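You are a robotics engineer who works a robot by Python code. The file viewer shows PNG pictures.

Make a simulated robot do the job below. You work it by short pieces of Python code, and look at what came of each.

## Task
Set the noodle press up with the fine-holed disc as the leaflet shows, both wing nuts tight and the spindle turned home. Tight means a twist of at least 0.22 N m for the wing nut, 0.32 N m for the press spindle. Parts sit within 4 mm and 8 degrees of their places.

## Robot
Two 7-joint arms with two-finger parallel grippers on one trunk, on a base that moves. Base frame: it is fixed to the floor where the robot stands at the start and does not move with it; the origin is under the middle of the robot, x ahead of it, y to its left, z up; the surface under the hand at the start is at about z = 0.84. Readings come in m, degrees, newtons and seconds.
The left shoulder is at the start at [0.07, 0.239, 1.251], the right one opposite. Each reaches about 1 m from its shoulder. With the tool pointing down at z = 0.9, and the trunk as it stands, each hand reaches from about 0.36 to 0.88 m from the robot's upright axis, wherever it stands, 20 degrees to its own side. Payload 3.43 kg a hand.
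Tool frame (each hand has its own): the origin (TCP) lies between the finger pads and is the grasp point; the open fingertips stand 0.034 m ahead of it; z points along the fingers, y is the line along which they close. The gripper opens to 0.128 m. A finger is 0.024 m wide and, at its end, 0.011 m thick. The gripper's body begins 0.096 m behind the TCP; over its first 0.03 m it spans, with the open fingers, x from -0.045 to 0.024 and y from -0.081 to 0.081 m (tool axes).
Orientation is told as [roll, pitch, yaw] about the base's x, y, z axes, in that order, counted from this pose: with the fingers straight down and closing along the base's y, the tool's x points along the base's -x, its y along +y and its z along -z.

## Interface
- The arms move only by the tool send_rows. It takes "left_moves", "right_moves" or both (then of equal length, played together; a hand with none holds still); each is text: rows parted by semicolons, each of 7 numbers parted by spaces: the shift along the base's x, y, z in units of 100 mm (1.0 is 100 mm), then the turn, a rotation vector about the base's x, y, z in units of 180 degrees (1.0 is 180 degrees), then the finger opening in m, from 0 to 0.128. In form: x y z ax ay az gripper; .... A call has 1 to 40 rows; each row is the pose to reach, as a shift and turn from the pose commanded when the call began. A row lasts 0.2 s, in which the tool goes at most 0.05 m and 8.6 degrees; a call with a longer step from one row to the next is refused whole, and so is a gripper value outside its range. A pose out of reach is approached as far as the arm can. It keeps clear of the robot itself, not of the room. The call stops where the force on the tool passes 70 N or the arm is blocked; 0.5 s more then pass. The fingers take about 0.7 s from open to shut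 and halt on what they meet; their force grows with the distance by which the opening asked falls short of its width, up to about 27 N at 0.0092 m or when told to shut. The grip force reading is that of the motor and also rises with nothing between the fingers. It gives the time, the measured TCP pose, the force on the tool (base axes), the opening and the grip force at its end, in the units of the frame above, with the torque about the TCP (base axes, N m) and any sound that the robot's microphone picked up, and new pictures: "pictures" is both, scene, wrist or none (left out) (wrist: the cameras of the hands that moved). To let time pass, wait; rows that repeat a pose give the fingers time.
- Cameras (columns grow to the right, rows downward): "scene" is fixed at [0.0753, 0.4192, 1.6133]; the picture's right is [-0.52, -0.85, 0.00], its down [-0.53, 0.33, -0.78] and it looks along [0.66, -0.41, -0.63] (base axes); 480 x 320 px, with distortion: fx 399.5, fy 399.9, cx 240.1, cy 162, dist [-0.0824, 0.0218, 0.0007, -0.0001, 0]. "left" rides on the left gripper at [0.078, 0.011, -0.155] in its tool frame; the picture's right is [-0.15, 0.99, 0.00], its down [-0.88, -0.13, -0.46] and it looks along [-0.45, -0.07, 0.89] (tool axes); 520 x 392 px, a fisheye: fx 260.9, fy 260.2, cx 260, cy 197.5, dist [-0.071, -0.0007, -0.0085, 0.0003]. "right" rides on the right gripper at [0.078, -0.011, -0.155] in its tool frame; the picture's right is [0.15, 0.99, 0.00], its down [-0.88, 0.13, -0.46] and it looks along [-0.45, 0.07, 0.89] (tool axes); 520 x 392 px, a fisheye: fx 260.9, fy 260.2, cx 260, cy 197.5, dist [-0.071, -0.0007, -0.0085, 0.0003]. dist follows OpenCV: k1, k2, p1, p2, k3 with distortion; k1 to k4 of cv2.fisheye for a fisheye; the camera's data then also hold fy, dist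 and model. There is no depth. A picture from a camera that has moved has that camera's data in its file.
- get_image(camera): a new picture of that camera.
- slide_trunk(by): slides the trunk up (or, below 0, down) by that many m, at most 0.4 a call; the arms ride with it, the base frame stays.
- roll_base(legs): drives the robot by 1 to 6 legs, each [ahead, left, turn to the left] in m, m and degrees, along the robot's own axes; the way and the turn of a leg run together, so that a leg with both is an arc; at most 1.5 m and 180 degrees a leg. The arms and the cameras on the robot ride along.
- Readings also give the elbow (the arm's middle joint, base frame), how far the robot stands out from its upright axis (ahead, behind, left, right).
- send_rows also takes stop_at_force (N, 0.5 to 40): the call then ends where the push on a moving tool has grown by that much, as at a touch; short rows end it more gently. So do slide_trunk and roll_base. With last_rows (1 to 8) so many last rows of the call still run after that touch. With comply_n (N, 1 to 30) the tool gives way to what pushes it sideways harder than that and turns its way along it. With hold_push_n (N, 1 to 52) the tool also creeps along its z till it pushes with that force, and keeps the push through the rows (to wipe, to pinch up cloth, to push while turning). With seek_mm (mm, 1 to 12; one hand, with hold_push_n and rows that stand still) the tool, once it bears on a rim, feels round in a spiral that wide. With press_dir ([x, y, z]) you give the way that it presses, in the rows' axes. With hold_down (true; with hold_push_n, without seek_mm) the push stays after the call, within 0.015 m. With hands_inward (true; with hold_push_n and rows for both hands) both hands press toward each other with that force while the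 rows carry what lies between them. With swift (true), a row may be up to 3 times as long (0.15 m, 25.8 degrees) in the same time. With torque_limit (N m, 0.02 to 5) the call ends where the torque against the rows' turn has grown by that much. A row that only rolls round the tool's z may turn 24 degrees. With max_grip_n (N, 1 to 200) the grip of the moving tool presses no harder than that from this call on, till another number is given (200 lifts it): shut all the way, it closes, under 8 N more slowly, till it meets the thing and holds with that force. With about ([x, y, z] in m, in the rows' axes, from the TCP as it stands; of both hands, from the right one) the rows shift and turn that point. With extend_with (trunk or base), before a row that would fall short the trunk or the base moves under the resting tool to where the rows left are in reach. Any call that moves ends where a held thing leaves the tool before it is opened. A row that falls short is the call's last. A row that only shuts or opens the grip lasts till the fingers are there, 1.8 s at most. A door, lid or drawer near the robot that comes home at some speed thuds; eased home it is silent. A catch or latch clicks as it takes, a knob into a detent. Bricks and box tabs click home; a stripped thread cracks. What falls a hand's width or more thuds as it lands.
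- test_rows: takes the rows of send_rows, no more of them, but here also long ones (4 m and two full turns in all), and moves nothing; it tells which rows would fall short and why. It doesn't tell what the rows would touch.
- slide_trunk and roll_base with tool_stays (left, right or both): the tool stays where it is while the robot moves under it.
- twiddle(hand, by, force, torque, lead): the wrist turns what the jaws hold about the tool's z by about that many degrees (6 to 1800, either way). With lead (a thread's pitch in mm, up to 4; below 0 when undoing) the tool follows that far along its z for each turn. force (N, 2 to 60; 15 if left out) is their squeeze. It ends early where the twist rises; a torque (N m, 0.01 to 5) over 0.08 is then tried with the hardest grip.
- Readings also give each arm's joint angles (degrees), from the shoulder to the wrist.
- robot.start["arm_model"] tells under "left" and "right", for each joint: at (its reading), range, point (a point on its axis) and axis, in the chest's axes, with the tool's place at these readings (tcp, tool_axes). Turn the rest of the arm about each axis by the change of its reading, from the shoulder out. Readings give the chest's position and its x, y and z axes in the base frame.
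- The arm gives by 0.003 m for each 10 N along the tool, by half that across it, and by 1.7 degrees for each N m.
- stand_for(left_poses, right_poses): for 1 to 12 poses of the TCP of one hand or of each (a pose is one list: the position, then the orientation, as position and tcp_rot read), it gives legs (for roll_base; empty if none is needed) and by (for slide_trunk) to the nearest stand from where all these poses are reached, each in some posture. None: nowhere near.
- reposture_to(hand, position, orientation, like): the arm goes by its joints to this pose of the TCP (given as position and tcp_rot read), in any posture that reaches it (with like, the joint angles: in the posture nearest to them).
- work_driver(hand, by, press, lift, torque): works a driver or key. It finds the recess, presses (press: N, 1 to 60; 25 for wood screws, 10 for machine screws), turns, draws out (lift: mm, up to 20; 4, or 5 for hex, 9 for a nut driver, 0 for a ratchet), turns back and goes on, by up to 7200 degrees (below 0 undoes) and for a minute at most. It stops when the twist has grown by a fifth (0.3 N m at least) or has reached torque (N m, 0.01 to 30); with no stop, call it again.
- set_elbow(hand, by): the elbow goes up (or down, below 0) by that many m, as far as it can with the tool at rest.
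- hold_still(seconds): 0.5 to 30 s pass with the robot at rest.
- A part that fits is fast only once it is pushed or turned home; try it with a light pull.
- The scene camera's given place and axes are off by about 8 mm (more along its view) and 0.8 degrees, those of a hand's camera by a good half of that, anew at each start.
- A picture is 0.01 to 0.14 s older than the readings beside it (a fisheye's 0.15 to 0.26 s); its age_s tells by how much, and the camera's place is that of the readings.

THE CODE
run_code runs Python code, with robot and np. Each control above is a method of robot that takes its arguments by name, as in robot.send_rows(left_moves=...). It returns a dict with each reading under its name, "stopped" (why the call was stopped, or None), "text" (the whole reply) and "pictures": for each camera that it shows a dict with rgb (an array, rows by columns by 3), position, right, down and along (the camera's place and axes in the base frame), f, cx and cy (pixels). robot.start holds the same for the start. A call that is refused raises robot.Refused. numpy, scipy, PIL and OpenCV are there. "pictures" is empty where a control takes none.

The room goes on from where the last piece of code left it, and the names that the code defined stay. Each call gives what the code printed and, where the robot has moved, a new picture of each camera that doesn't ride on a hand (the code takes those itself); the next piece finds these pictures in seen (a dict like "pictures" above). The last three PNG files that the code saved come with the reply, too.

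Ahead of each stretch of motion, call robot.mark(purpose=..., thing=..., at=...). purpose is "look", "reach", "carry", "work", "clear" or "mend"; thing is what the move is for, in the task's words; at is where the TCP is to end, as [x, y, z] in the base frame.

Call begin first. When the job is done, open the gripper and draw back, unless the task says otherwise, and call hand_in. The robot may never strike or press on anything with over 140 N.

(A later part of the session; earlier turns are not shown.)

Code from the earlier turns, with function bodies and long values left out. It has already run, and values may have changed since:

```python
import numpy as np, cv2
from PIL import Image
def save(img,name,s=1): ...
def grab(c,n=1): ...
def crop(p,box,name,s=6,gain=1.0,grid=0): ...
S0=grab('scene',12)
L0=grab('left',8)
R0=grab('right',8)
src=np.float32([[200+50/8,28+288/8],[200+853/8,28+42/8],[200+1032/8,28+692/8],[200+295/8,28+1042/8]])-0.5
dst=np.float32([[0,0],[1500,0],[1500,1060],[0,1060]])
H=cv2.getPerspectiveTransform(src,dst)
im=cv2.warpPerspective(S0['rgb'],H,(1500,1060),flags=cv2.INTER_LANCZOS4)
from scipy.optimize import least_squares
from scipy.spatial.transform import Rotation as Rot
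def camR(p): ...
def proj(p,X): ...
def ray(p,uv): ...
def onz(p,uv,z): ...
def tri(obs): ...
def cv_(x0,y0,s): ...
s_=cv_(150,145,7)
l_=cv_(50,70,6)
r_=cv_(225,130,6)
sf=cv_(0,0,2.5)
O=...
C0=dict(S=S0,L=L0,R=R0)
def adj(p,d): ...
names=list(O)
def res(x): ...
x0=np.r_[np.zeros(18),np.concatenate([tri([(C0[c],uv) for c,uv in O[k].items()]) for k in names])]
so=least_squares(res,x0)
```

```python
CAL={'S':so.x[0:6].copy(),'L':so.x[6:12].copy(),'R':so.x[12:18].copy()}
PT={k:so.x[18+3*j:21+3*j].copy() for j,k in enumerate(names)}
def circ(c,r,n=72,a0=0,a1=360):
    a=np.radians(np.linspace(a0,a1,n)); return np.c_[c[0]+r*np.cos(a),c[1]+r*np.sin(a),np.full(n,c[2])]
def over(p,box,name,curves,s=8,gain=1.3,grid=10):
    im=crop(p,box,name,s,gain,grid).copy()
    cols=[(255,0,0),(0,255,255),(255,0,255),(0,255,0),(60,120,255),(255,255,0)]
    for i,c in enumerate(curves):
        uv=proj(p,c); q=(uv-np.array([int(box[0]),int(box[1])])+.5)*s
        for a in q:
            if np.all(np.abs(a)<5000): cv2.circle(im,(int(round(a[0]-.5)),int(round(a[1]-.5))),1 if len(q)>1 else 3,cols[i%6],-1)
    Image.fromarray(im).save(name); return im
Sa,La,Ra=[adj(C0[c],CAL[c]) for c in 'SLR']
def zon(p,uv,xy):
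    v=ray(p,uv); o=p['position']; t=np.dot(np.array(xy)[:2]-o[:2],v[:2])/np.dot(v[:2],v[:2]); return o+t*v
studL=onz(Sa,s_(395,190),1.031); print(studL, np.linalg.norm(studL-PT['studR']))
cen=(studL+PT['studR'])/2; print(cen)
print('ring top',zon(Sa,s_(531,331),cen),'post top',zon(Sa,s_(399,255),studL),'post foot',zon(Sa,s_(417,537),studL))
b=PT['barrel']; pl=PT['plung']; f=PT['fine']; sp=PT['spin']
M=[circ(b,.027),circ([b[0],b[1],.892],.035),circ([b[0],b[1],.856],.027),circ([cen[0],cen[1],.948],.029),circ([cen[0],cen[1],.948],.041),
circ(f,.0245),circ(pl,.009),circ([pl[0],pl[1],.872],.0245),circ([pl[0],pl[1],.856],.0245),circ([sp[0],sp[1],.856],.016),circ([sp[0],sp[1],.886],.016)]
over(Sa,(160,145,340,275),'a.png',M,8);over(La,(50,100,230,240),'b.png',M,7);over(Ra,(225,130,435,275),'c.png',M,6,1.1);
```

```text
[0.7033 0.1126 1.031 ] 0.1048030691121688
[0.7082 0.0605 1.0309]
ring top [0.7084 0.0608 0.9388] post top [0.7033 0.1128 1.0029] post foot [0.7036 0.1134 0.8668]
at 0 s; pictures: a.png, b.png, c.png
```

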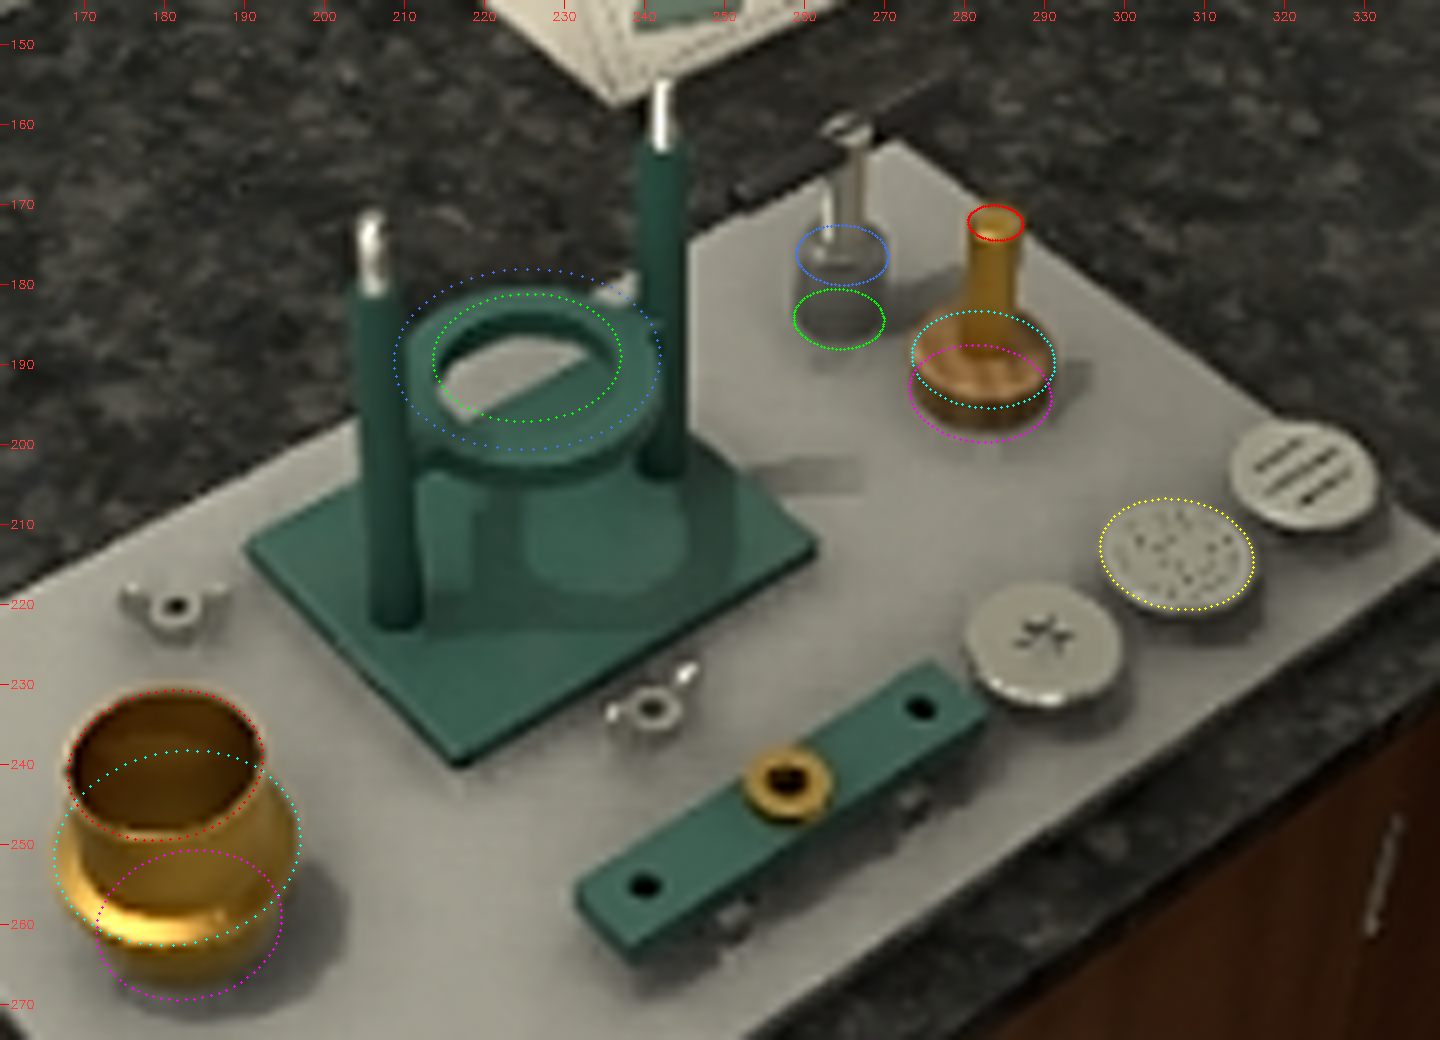

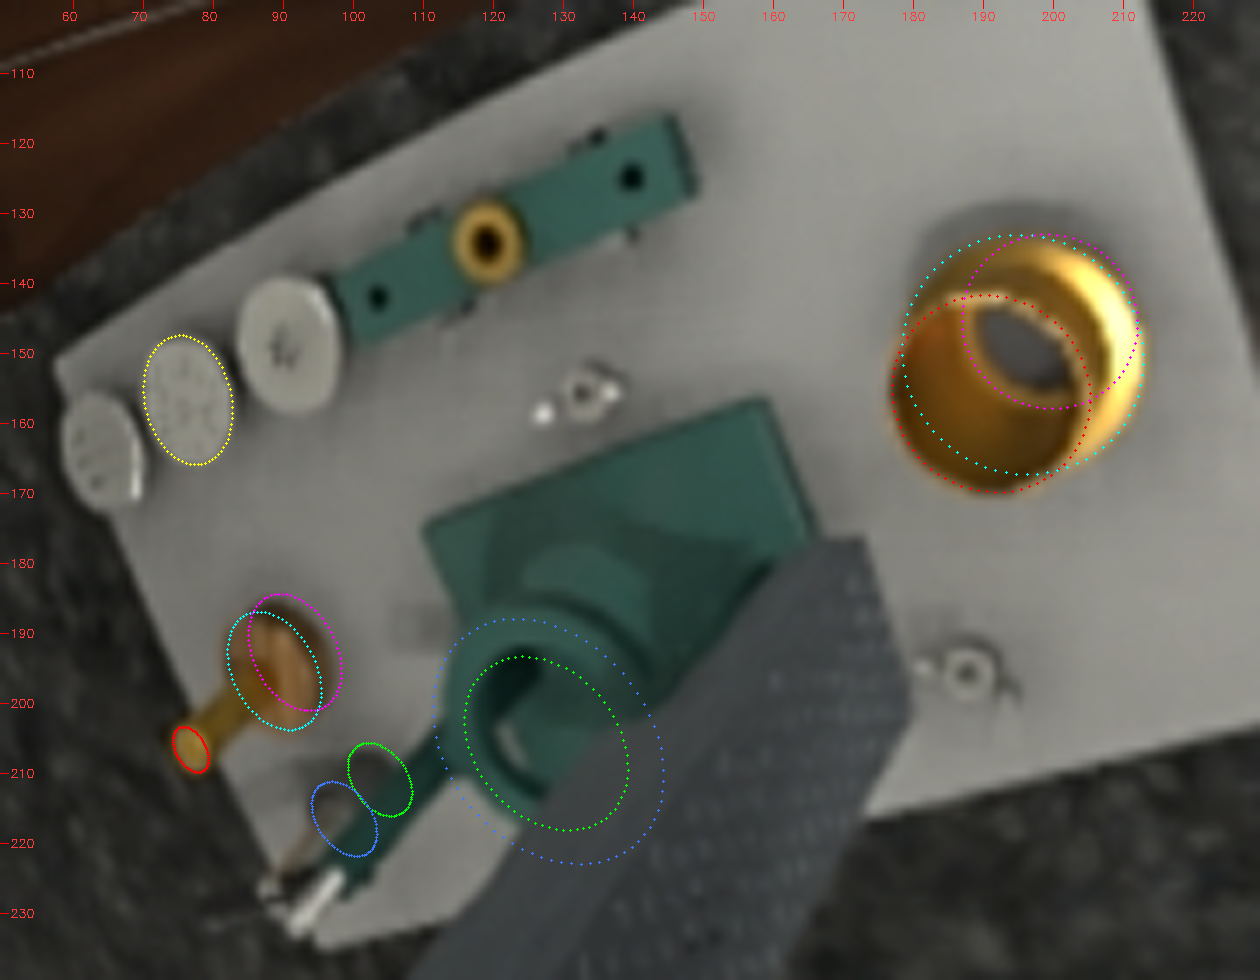

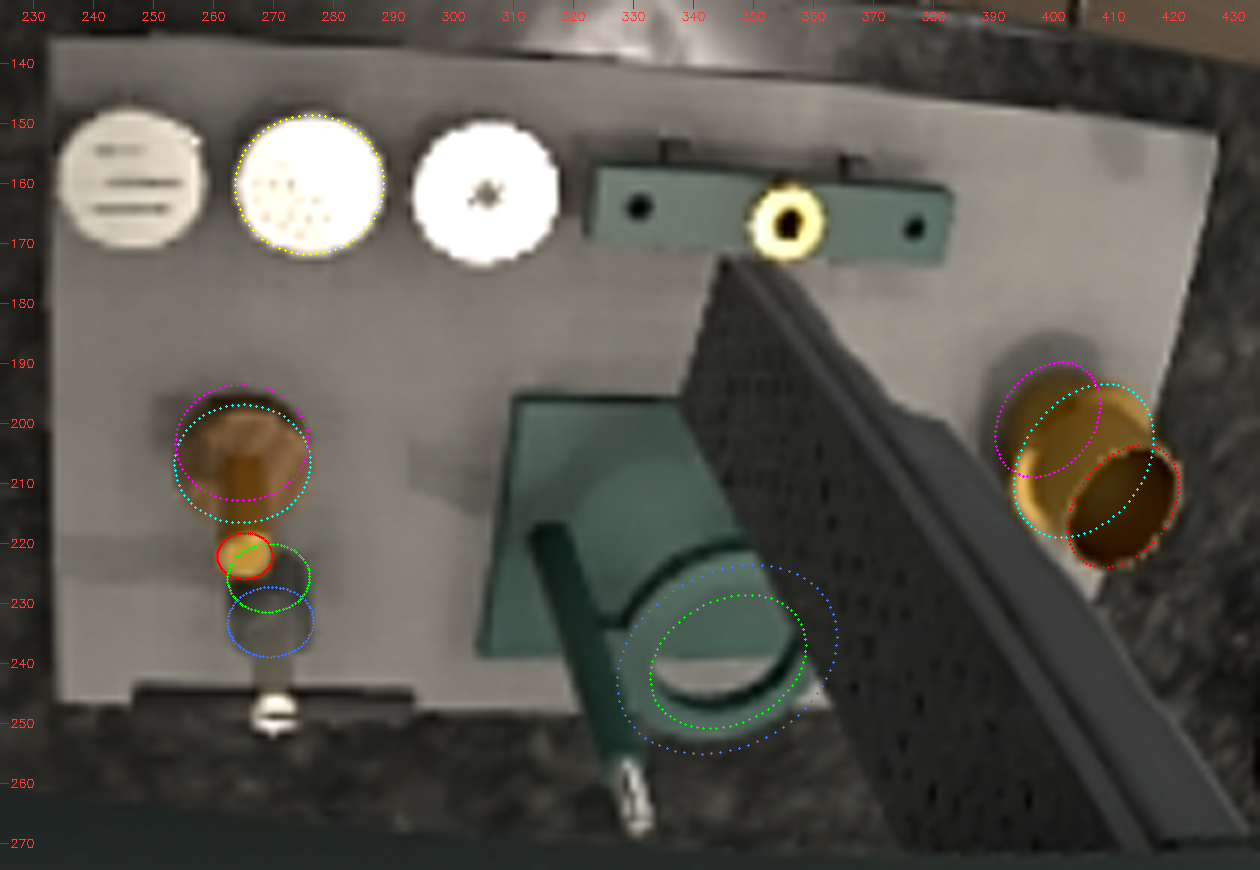

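```python
ST=dict(robot.start)
def upd(r):
    for k,v in r.items():
        if k not in('pictures',): ST[k]=v
    return r
def pos(h): return np.array(ST[h+'_position'],float)
def rot(h): return Rot.from_euler('xyz',ST[h+'_tcp_rot'],degrees=True)
R0T=np.diag([-1.,1,-1])
def toolR(h): return rot(h).as_matrix()@R0T
GR={'left':0.128,'right':0.128}
def Y(yaw,roll=0,pitch=0): return Rot.from_euler('xyz',[roll,pitch,yaw],degrees=True)
def fmt(rows): return '; '.join(' '.join('%.5f'%v for v in r) for r in rows)
def show(r,h=None):
    print('t',r.get('time_s'),'stopped:',r.get('stopped'))
    for hh in ([h] if h else ['left','right']):
        print(' ',hh,*[f"{k}={r.get(hh+'_'+k)}" for k in('position','tcp_rot','wrist_force','moment','opening','grasp_force','joint angles')])
    for k in r:
        if k not in robot.start: print('  ',k,r[k])
def mkpath(h,wps,R=None,g=None,vmax=0.036,wmax=7.5,rad=0.04,rspan=(0,1),gspan=(0,1),n=None,p0=None):
    """smooth path through waypoints (corners rounded), eased in and out"""
    p0=pos(h) if p0 is None else p0
    P_=[p0]+[np.array(w,float) for w in wps]
    pts=[P_[0]]
    for i in range(1,len(P_)-1):
        a,b,c=P_[i-1],P_[i],P_[i+1]
        la,lc=np.linalg.norm(a-b),np.linalg.norm(c-b)
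        ra=min(rad,la*(.5 if i>1 else .9)); rc=min(rad,lc*(.5 if i<len(P_)-2 else .9))
        A=b+(a-b)/la*ra; C=b+(c-b)/lc*rc
        for t in np.linspace(0,1,15): pts.append((1-t)**2*A+2*t*(1-t)*b+t*t*C)
    pts.append(P_[-1]); pts=np.array(pts)
    s=np.r_[0,np.cumsum(np.linalg.norm(np.diff(pts,axis=0),axis=1))]+np.arange(len(pts))*1e-9; Ltot=s[-1]
    rv=np.zeros(3) if R is None else (R*rot(h).inv()).as_rotvec()
    g0=GR[h]; g1=g0 if g is None else g
    def ease(t,a=.3):
        t=np.clip(t,0,1); v=1/(1-a)
        return np.where(t<a,v*t*t/(2*a),np.where(t>1-a,1-v*(1-t)**2/(2*a),v*(t-a/2)))
    for N in ([n] if n else range(2,41)):
        u=ease(np.arange(0,N+1)/N)
        X=np.stack([np.interp(u*Ltot,s,pts[:,k]) for k in range(3)],1)-p0
        ur=np.clip((u-rspan[0])/(rspan[1]-rspan[0]),0,1)
        if rspan!=(0,1): ur=ease(ur,.15)
        if np.linalg.norm(np.diff(X,axis=0),axis=1).max()<=vmax and np.degrees(np.diff(ur).max()*np.linalg.norm(rv))<=wmax: break
    ug=np.clip((u-gspan[0])/(gspan[1]-gspan[0]),0,1)
    return np.c_[X*10,np.outer(ur,rv)/np.pi,g0+(g1-g0)*ug][1:]
def send(h,rows,quiet=False,**kw):
    r=upd(robot.send_rows(**{h+'_moves':fmt(rows)},**kw)); GR[h]=float(rows[-1][6])
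    if not quiet: show(r,h)
    return r
def go(h,wps,R=None,g=None,kw={},**k): return send(h,mkpath(h,wps,R,g,**k),**kw)
def test(h,wps,R=None,g=None,**k):
    rows=mkpath(h,wps,R,g,**k); print(len(rows),robot.test_rows(**{h+'_moves':fmt(rows)})['text'])
def mark(p,t,at): robot.mark(purpose=p,thing=t,at=[round(float(v),4) for v in at])
def snap(h,n=6):
    p=grab(h,n); 
    if h!='scene': p['tp']=pos(h); p['tR']=toolR(h); p['open']=ST[h+'_opening']
    p['cam']={'left':'L','right':'R','scene':'S'}[h]; return p
for p,h in((S0,'scene'),(L0,'left'),(R0,'right')):
    p['cam']=h[0].upper()
    if h!='scene': p['tp']=pos(h); p['tR']=toolR(h); p['open']=ST[h+'_opening']
def A(p): return adj(p,CAL[p['cam']])
test('left',[[.637,.22,1.06],[.637,.22,1.01]],Y(55),.085)
test('left',[[.637,.22,1.06],[.637,.22,.94],[.637,.22,1.1],[.708,.06,1.1],[.708,.06,.99]],Y(55),.085)
test('left',[[.637,.22,1.06],[.637,.22,.94],[.637,.22,1.1],[.708,.06,1.1],[.708,.06,.99]],Y(-40),.085)
test('right',[[.586,-.107,1.0],[.586,-.107,.9],[.586,-.107,1.1],[.708,.06,1.1],[.708,.06,1.0]],Y(-83),.085,rspan=(0,.3))
test('right',[[.586,-.107,1.0],[.586,-.107,.9],[.586,-.107,1.1],[.708,.06,1.1],[.708,.06,1.0]],Y(60),.085,rspan=(0,.3))
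```

```text
11 every row is in reach
28 every row is in reach
28 every row is in reach
40 every row is in reach
40 right hand would fall short: row 28, 29, 30, 31, 32, 33, 34, 35, 36, 37, 38, 39, 40 (row 28: joint 7 at its end (1 is at the shoulder); short by 0.016 m and 0.0 degrees; another posture of the arm reaches the last pose; with extend_with the robot looks for a place from which the rows are in reach)
at 0 s; pictures: scene
```

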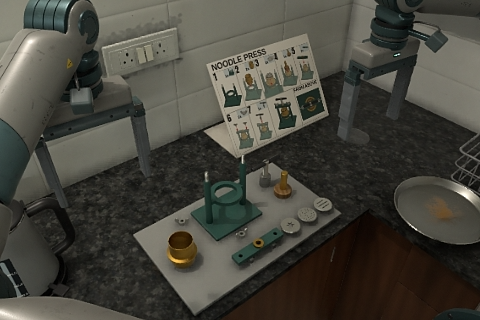

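```python
mark('reach','barrel',[.637,.22,.942])
r=go('left',[[.637,.22,1.06],[.637,.22,1.0]],Y(55),.085)
print(r['text'])
L1=snap('left'); save(L1['rgb'],'a.png',2.5)
```

```text
t 3.6 stopped: None
  left position=[0.6344, 0.2193, 1.0013] tcp_rot=[0.0, -0.3, 54.9] wrist_force=[0.5, 0.1, 0.4] moment=[0.0, 0.04, 0.01] opening=0.0848 grasp_force=0.1 joint angles=[90.5, 39.2, -92.2, 96.8, -90.3, 88.1, -67.4]
   left joints allow a turn about the tool's z of [100.0, -240.0]
time_s: 3.6
left_position: [0.6344, 0.2193, 1.0013]
left_tcp_rot: [0.0, -0.3, 54.9]
left_wrist_force: [0.5, 0.1, 0.4]
left_moment: [0.0, 0.04, 0.01]
left_opening: 0.0848
left_grasp_force: 0.1
left_joint angles: [90.5, 39.2, -92.2, 96.8, -90.3, 88.1, -67.4]
left_elbow: [0.422, 0.4866, 1.2513]
right_position: [0.4994, -0.1518, 1.2101]
right_tcp_rot: [0.1, 0.1, -0.1]
right_wrist_force: [0.3, 0.2, -0.5]
right_moment: [-0.01, 0.01, -0.01]
right_opening: 0.1282
right_grasp_force: 0.1
right_joint angles: [111.6, 36.9, -85.4, 114.1, -66.9, 98.6, -100.3]
right_elbow: [0.405, -0.4706, 1.3868]
left joints allow a turn about the tool's z of: [100.0, -240.0]
trunk travel left (down, up): [-0.731, 0.209]
robot x, y, heading: [-0.0017, 0.0029, 0.0]
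stands out: [0.703, 0.299, 0.558, 0.54]
chest position: [0.0057, 0.0008, 1.2495]
chest axes: [[1.0, 0.0, -0.0044], [0.0, 1.0, -0.0002], [0.0044, 0.0002, 1.0]]
at 4 s; pictures: scene, a.png
```

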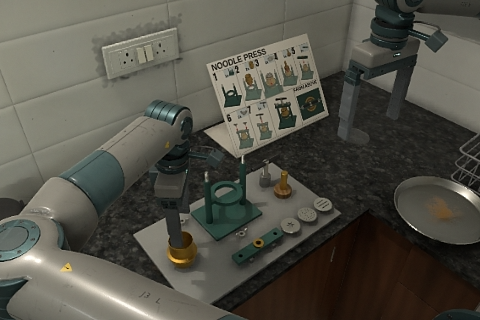

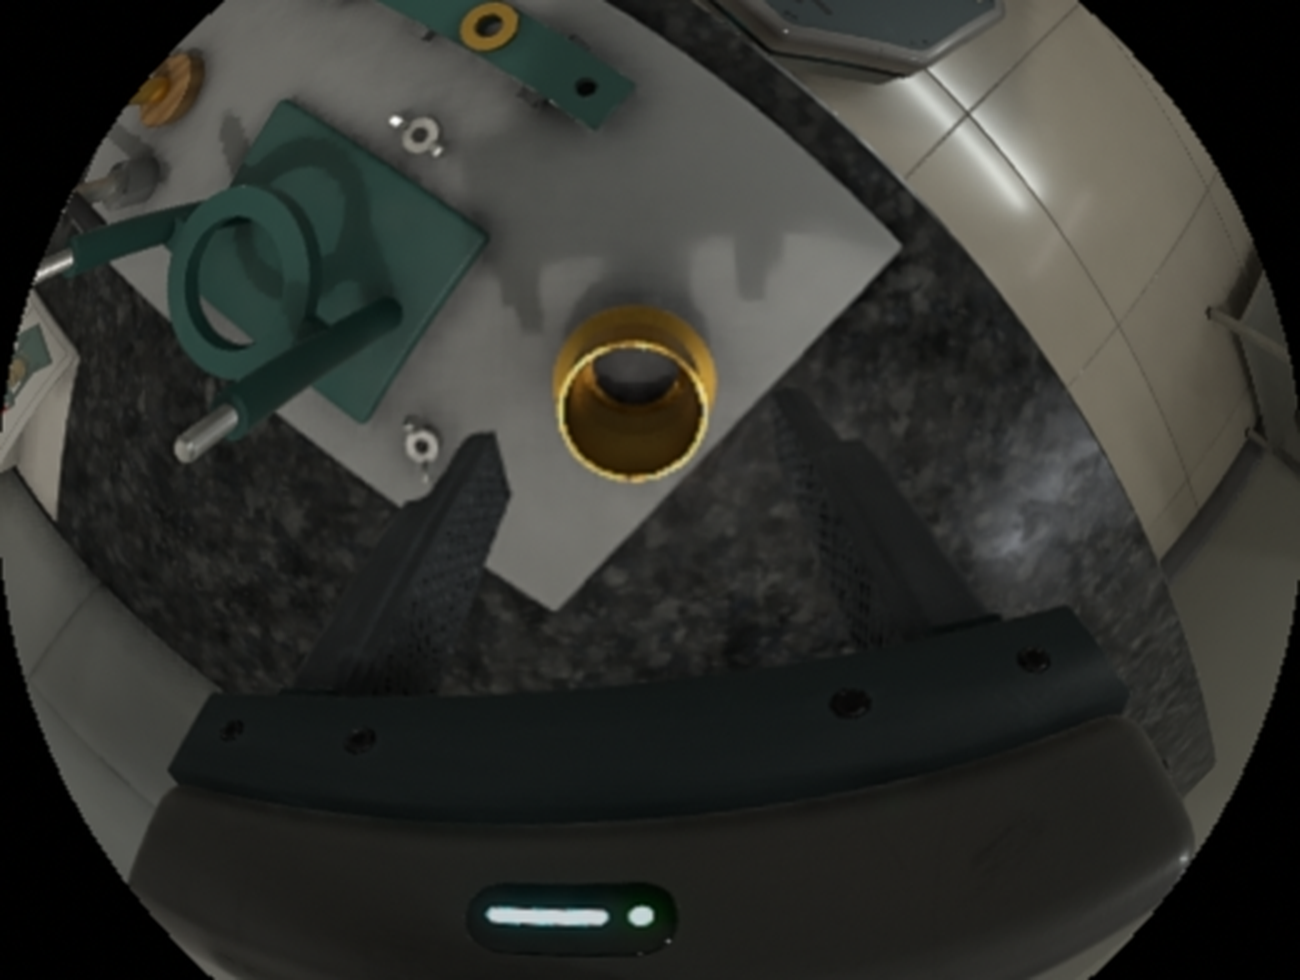

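```python
crop(L1,(0,0,210,200),'a.png',6,1.8,10)
crop(L1,(150,0,370,250),'b.png',5,1.8,10)
S1=snap('scene');crop(S1,(140,140,260,280),'c.png',7,1.8,10);
```

```text
at 4 s; pictures: a.png, b.png, c.png
```

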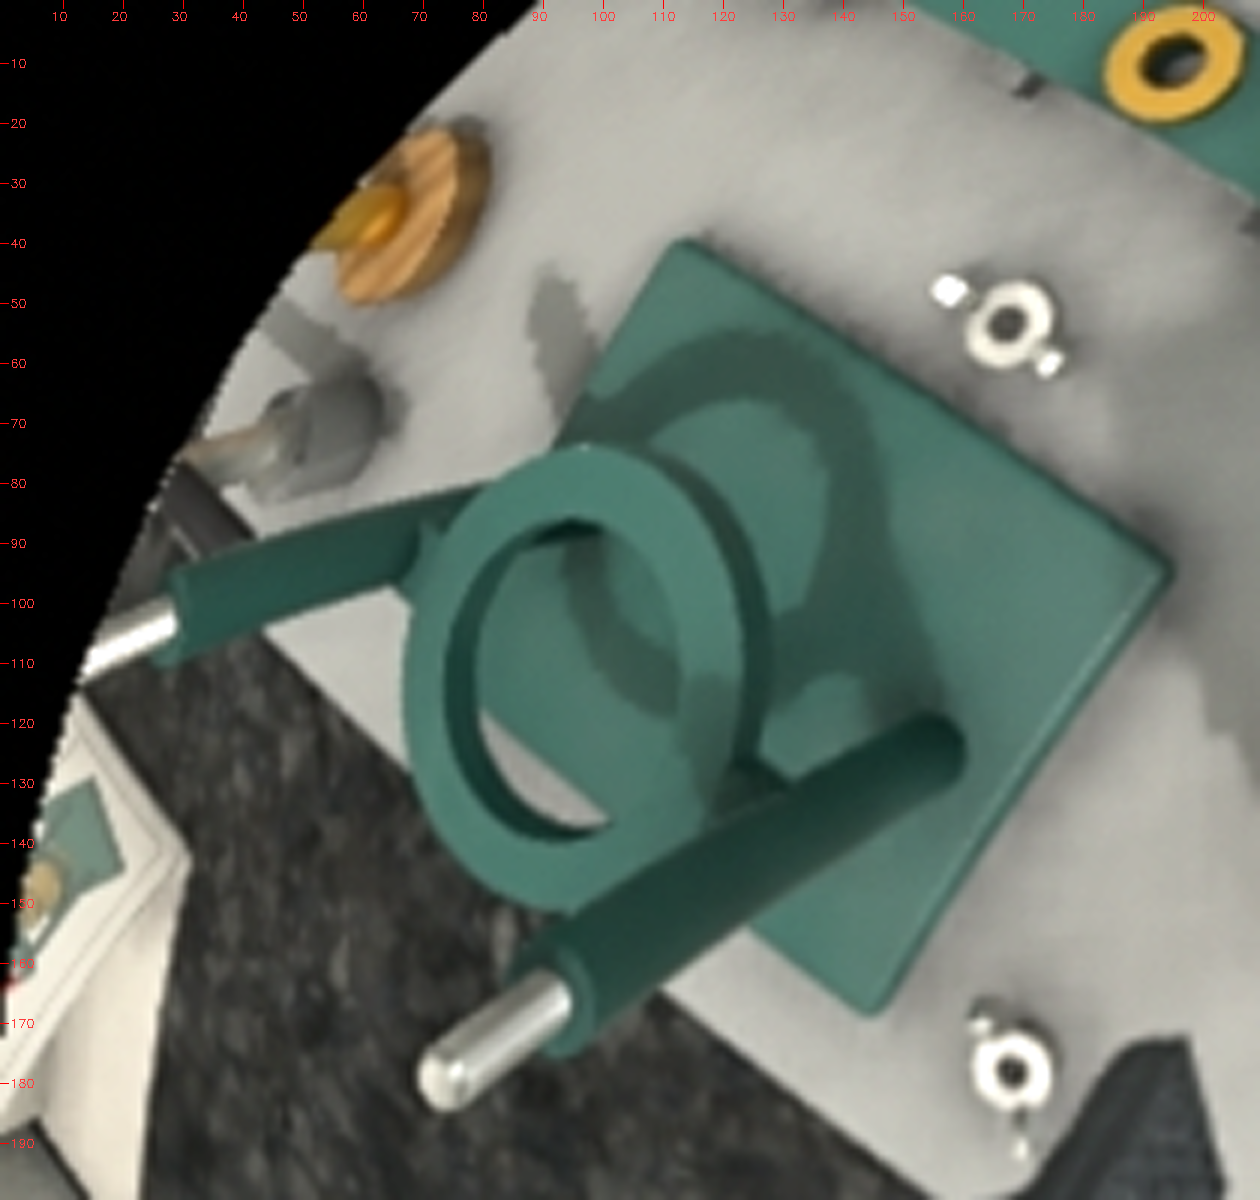

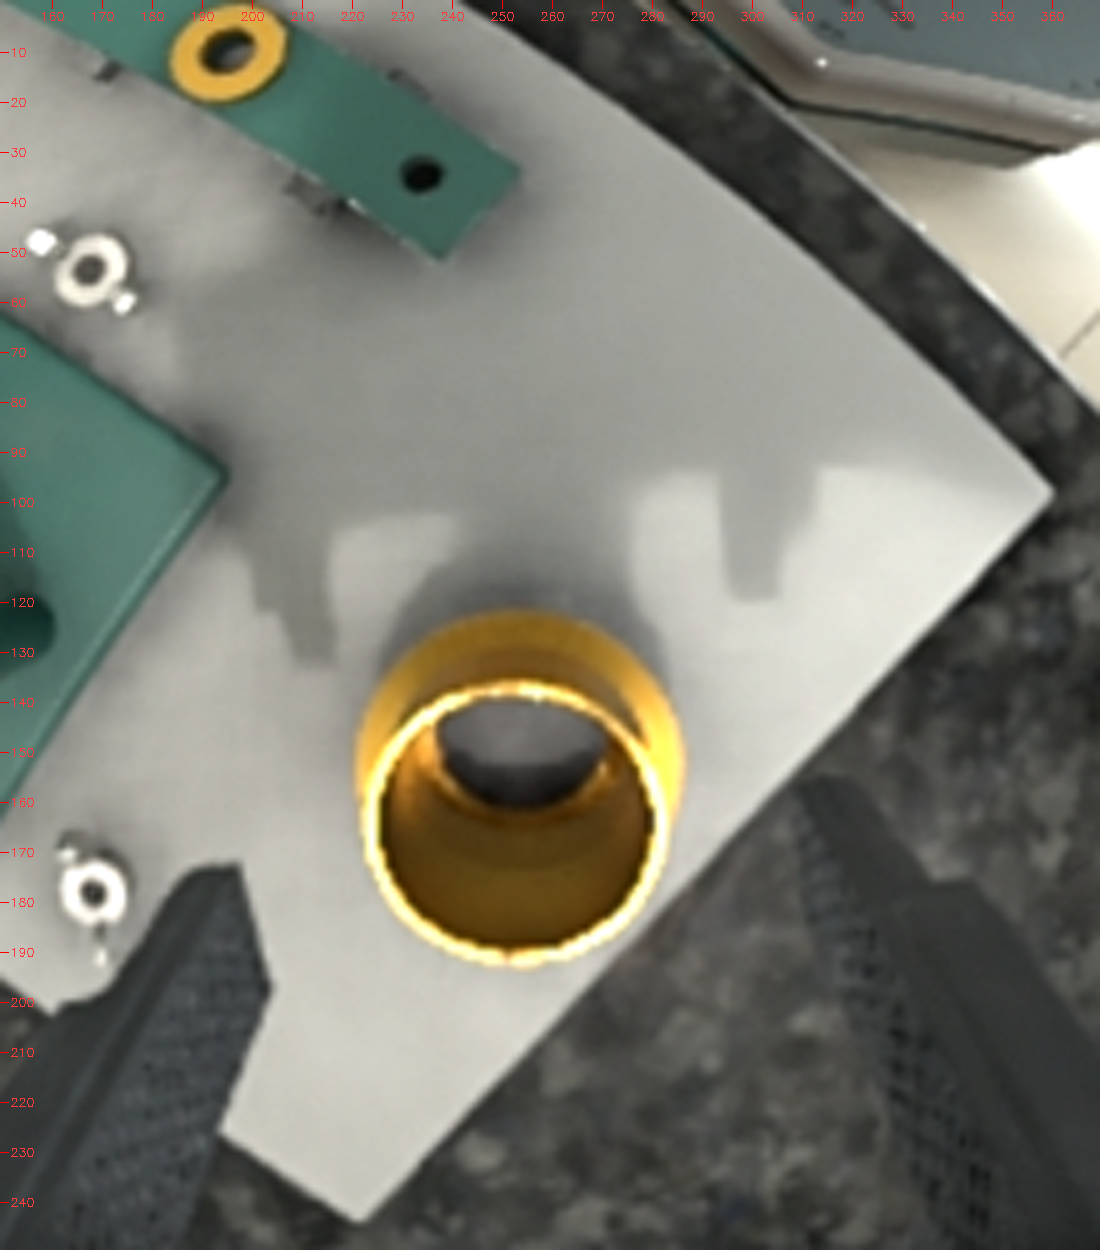

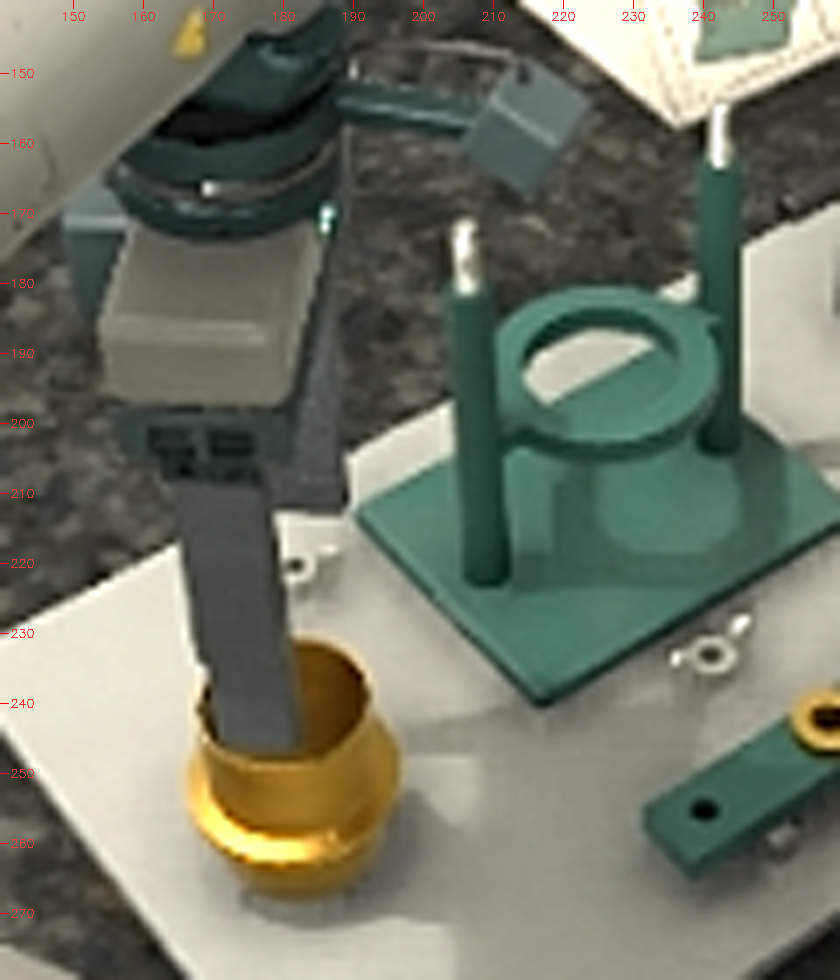

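```python
from scipy.ndimage import map_coordinates, gaussian_filter1d
V={'S':S0,'L':L0,'R':R0,'L1':L1}
OB=[(c,k,uv,.5) for k,o in O.items() for c,uv in o.items() if k not in('barrel',)]
a_=cv_(0,0,6); b_=cv_(150,0,5)
for k,uv in dict(nutB=a_(1009,324),nutA=a_(1012,1071),holeC=a_(1174,63),holeL=b_(422,175),matNL=b_(1056,492),matFL=b_(360,1224),studL=a_(440,1080),baseNL=a_(1166,572),baseNR=a_(678,240)).items(): OB.append(('L1',k,uv,.4 if 'base' not in k else 1))
OB.append(('S','studL',s_(395,190),.6)); PT['studL']=studL
def edges(p,c,r,a0=0,a1=360,n=36,w=2.5,pol=0,ch=None):
    pa=A(p); im=p['rgb'].astype(float); out=[]
    C=circ(c,r,n,a0,a1); uv=proj(pa,C); uv2=proj(pa,circ(c,r,n,a0+.5,a1+.5)); uo=proj(pa,circ(c,r*1.05,n,a0,a1))
    for u,u2,u3 in zip(uv,uv2,uo):
        t=u2-u; t/=np.linalg.norm(t); nn=np.array([t[1],-t[0]]); nn*=np.sign(nn@(u3-u))
        s=np.arange(-w-1,w+1.01,.1); q=u+s[:,None]*nn
        pr=np.stack([map_coordinates(im[:,:,k],[q[:,1],q[:,0]],order=1) for k in range(3)],1)
        g=gaussian_filter1d(pr,5,axis=0,order=1,mode='nearest')
        m=np.linalg.norm(g,axis=1) if pol==0 else pol*(g@(np.ones(3) if ch is None else np.array(ch,float)))
        i=10+np.argmax(m[10:-10])
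        if 10<i<len(s)-11: out.append(q[i])
    return np.array(out)
def fitc(p,uv,z=None,r=None,c0=None):
    pa=A(p)
    if z is not None:
        X=onz(pa,uv,z)[:,:2]; c=X.mean(0) if c0 is None else np.array(c0[:2])
        s=least_squares(lambda x:np.linalg.norm(X-x[:2],axis=1)-(x[2] if r is None else r),np.r_[c,.02],loss='soft_l1',f_scale=.0003)
        return np.r_[s.x[:2],z,s.x[2] if r is None else r],np.std(s.fun)
    s=least_squares(lambda x:np.linalg.norm(onz(pa,uv,x[2])[:,:2]-x[:2],axis=1)-r,np.array(c0[:3]),loss='soft_l1',f_scale=.0003)
    return np.r_[s.x,r],np.std(s.fun)
def findc(p,c,r,rng=[(0,360)],it=3,w=3,**k):
    c=np.array(c,float)
    for i in range(it):
        e=[edges(p,c,r,a,b,max(4,int((b-a)/10)),w if i==0 else 1.8,**k) for a,b in rng]
        uv=np.vstack([x for x in e if len(x)])
        q,sd=fitc(p,uv,z=c[2],c0=c); c=q[:3]; r=q[3]
    return q,sd,uv
def showe(p,uvs,box,name,s=7,gain=1.6):
    im=crop(p,box,name,s,gain,10).copy()
    for uv in uvs:
        for a in (np.atleast_2d(uv)-np.array(box[:2])+.5)*s: cv2.circle(im,(int(a[0]),int(a[1])),2,(255,0,0),-1)
    Image.fromarray(im).save(name)
c=onz(A(L1),a_(565,680),.939); print(c)
q1,sd,e1=findc(L1,c,.029); print(q1,sd)
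q2,sd,e2=findc(L1,q1[:3],.041,[(-70,70),(120,250)]); print(q2,sd)
c=onz(A(L1),b_(516,825),.9274); print(c)
q3,sd,e3=findc(L1,c,.0285,pol=-1); print(q3,sd)
q4,sd,e4=findc(L1,c,.0255,pol=1); print(q4,sd)
showe(L1,[e1,e2,e3,e4],(50,60,300,210),'a.png',5)
q5,sd,e5=findc(S0,[.7083,.0606,.939],.029,w=1.5); print(q5,sd)
q6,sd,e6=findc(S0,PT['barrel'],.026,pol=1,w=1.5); print(q6,sd)
showe(S0,[e5,e6],(160,170,260,270),'b.png',8)
def tool2w(p,X): return p['tp']+np.atleast_2d(X)@p['tR'].T
def tips(p,w=.012):
    o=p['open']/2; return [tool2w(p,[sx*w,sy*o,.034]) for sy in(-1,1) for sx in (1,-1)]
over(A(L1),(160,130,380,280),'c.png',tips(L1),6,3.0);
```

```text
[0.7118 0.0573 0.939 ]
[0.714  0.0553 0.939  0.0285] 0.000527631539902706
[0.714  0.0552 0.939  0.0411] 0.0002903079583855124
[0.643  0.2136 0.9274]
[0.6437 0.2141 0.9274 0.0282] 0.00014575611936757684
[0.6435 0.2139 0.9274 0.0257] 0.00015300329616616475
[0.7101 0.0594 0.939  0.0284] 0.0011723697078639076
[0.6382 0.2195 0.9274 0.0261] 0.0004936163902211282
at 4 s; pictures: a.png, b.png, c.png
```

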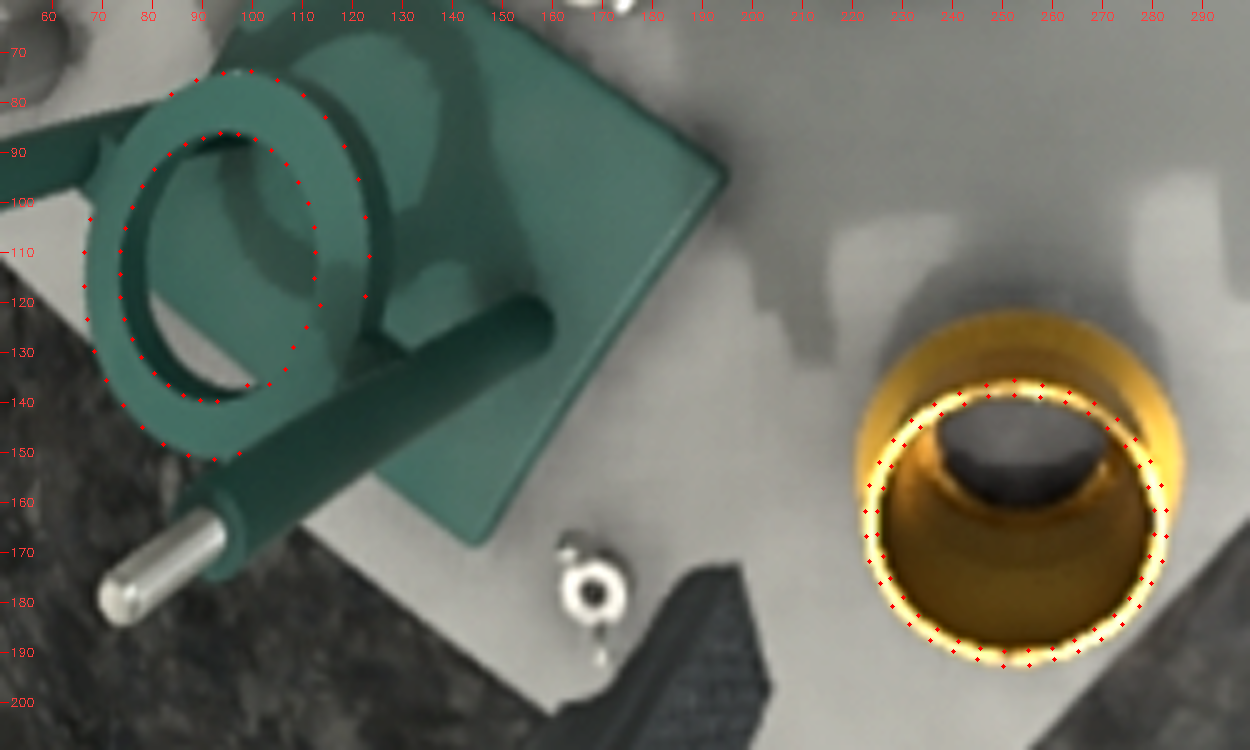

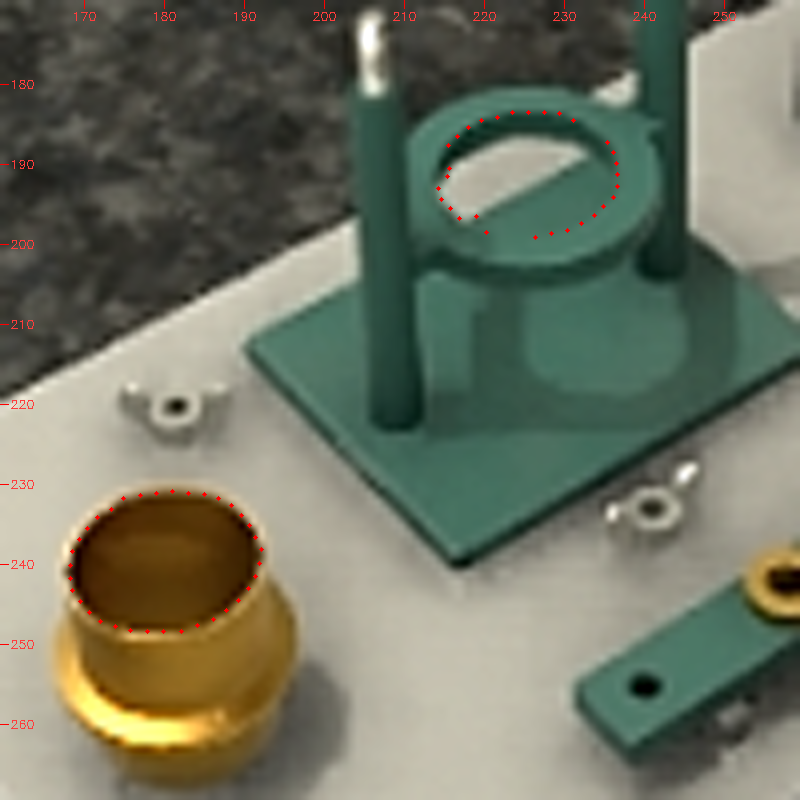

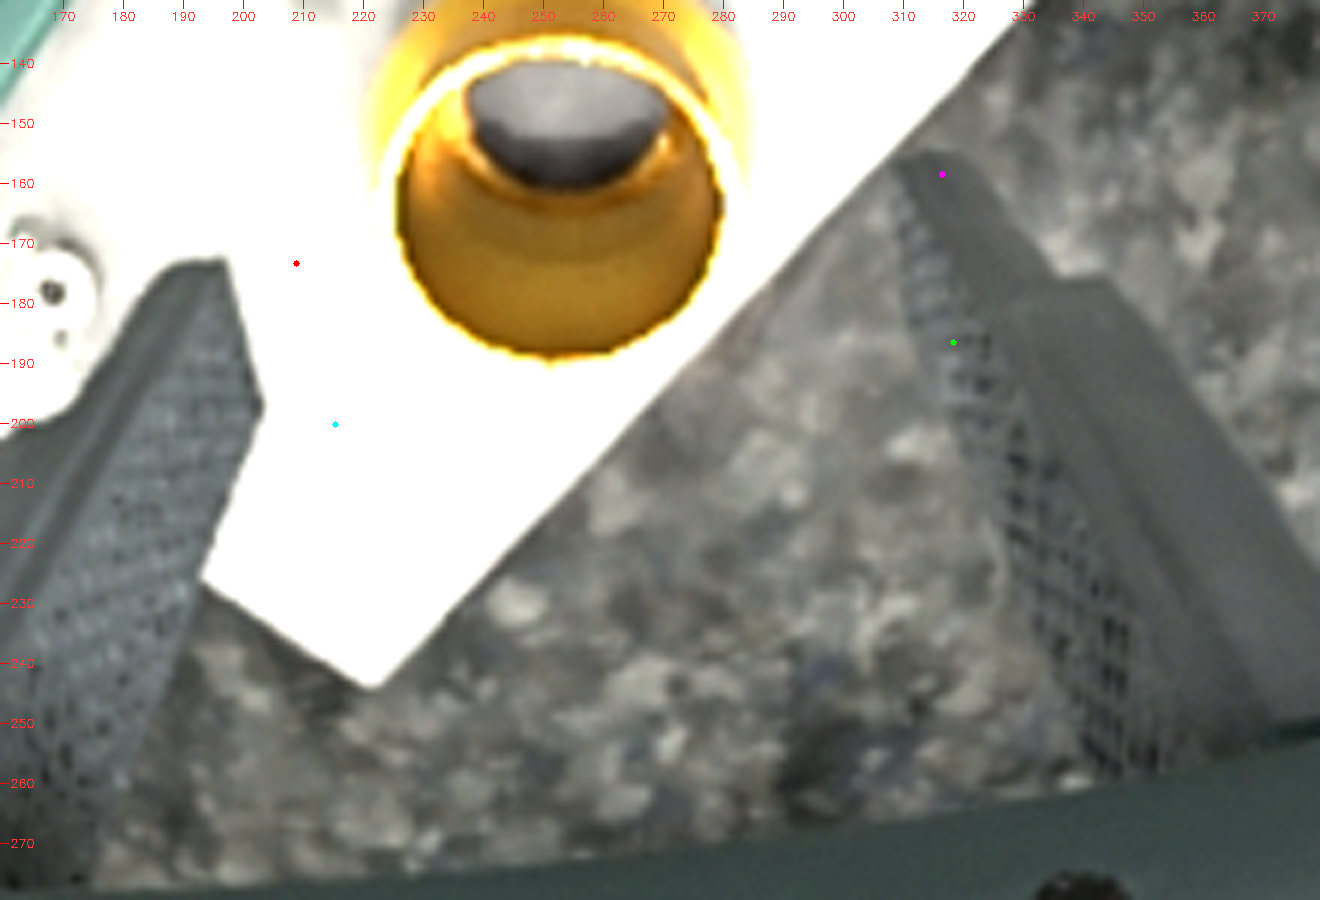

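```python
over(A(L0),(150,130,370,230),'a.png',tips(L0),6,2.6);
over(A(R0),(160,130,380,230),'b.png',tips(R0),6,2.6);
```

```text
at 4 s; pictures: a.png, b.png
```

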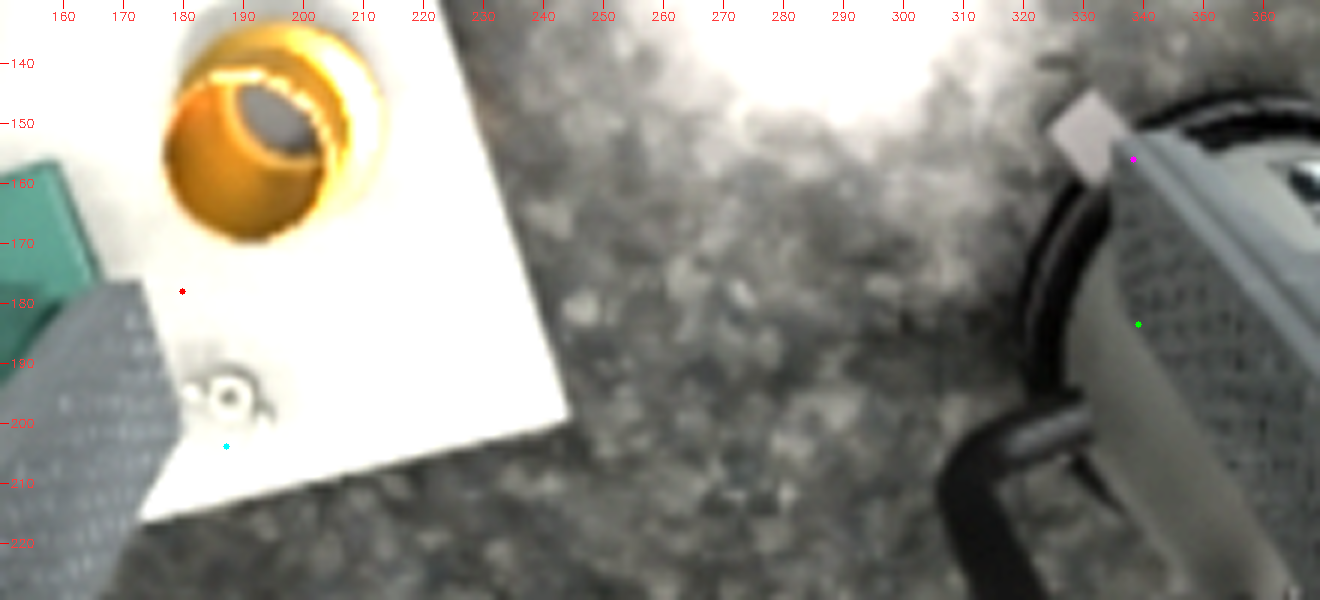

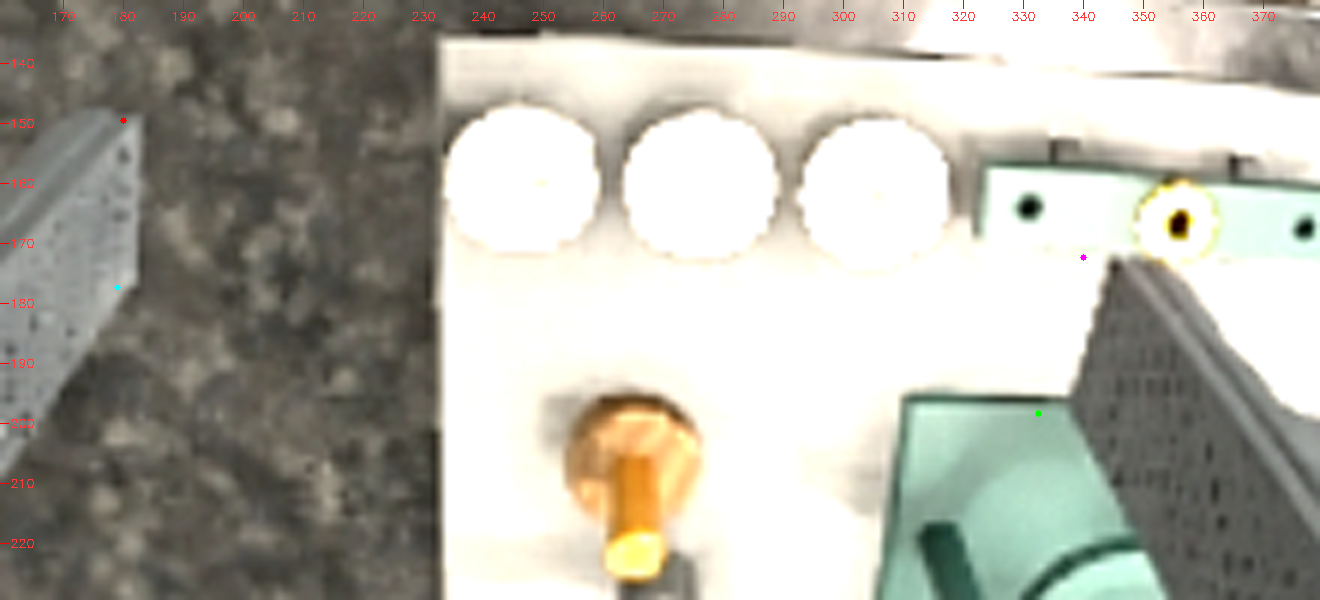

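```python
for p in (L0,L1,R0):
    print((p['position']-p['tp'])@p['tR'], (camR(p)@p['tR']).round(4).tolist(),p['open'],p['cx'],p['f'])
    print(np.vstack([proj(p,t) for t in tips(p)]).round(1).tolist())
```

```text
[ 0.0784  0.0111 -0.155 ] [[-0.1455, 0.9894, -0.0017], [-0.8808, -0.1303, -0.4552], [-0.4506, -0.0647, 0.8904]] 0.1282 260.0 260.9
[[179.9, 175.6], [187.3, 201.4], [338.7, 153.7], [339.6, 181.3]]
[ 0.0781  0.0077 -0.1542] [[-0.1466, 0.9892, -0.0006], [-0.8807, -0.1308, -0.4553], [-0.4505, -0.0662, 0.8903]] 0.0848 260.0 260.9
[[209.0, 170.9], [215.5, 197.7], [316.9, 156.1], [318.8, 184.0]]
[ 0.0776 -0.0101 -0.1549] [[0.1484, 0.9889, 0.0026], [-0.8802, 0.1333, -0.4554], [-0.4507, 0.0653, 0.8903]] 0.1282 260.0 260.9
[[180.1, 152.3], [179.2, 180.0], [339.2, 174.8], [331.7, 200.7]]
at 4 s; pictures: none, as the robot has not moved
```

```python
r=robot.get_image(camera='left'); print(r['text'],r['taken'],r['pictures']['left']['position'],L1['position'])
r=robot.test_rows(left_moves='0 0 0 0 0 0 0.085'); print({k:v for k,v in r.items() if k!='pictures'})
r=upd(robot.hold_still(seconds=0.5)); show(r)
r=robot.get_image(camera='left'); print(r['pictures']['left']['position'])
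```

```text
taken  [0.5827 0.1592 1.1551] [0.5827 0.1592 1.1551]
{'stopped': None, 'text': 'every row is in reach', 'every row is in reach': ''}
t 4.1 stopped: None
  left position=[0.6343, 0.2193, 1.0016] tcp_rot=[0.0, -0.3, 54.9] wrist_force=[-0.3, 0.0, 0.1] moment=[0.01, -0.02, -0.01] opening=0.0848 grasp_force=0.0 joint angles=[90.5, 39.2, -92.2, 96.9, -90.3, 88.1, -67.4]
  right position=[0.4994, -0.1518, 1.2101] tcp_rot=[0.1, 0.1, -0.1] wrist_force=[0.0, -0.3, 0.1] moment=[0.01, 0.0, 0.02] opening=0.1282 grasp_force=0.0 joint angles=[111.6, 36.9, -85.4, 114.1, -66.9, 98.6, -100.3]
   left_mean force [-0.41, 0.46, 0.19]
   right_mean force [0.28, 0.08, -0.13]
[0.5826 0.1592 1.1553]
at 4 s; pictures: scene
```

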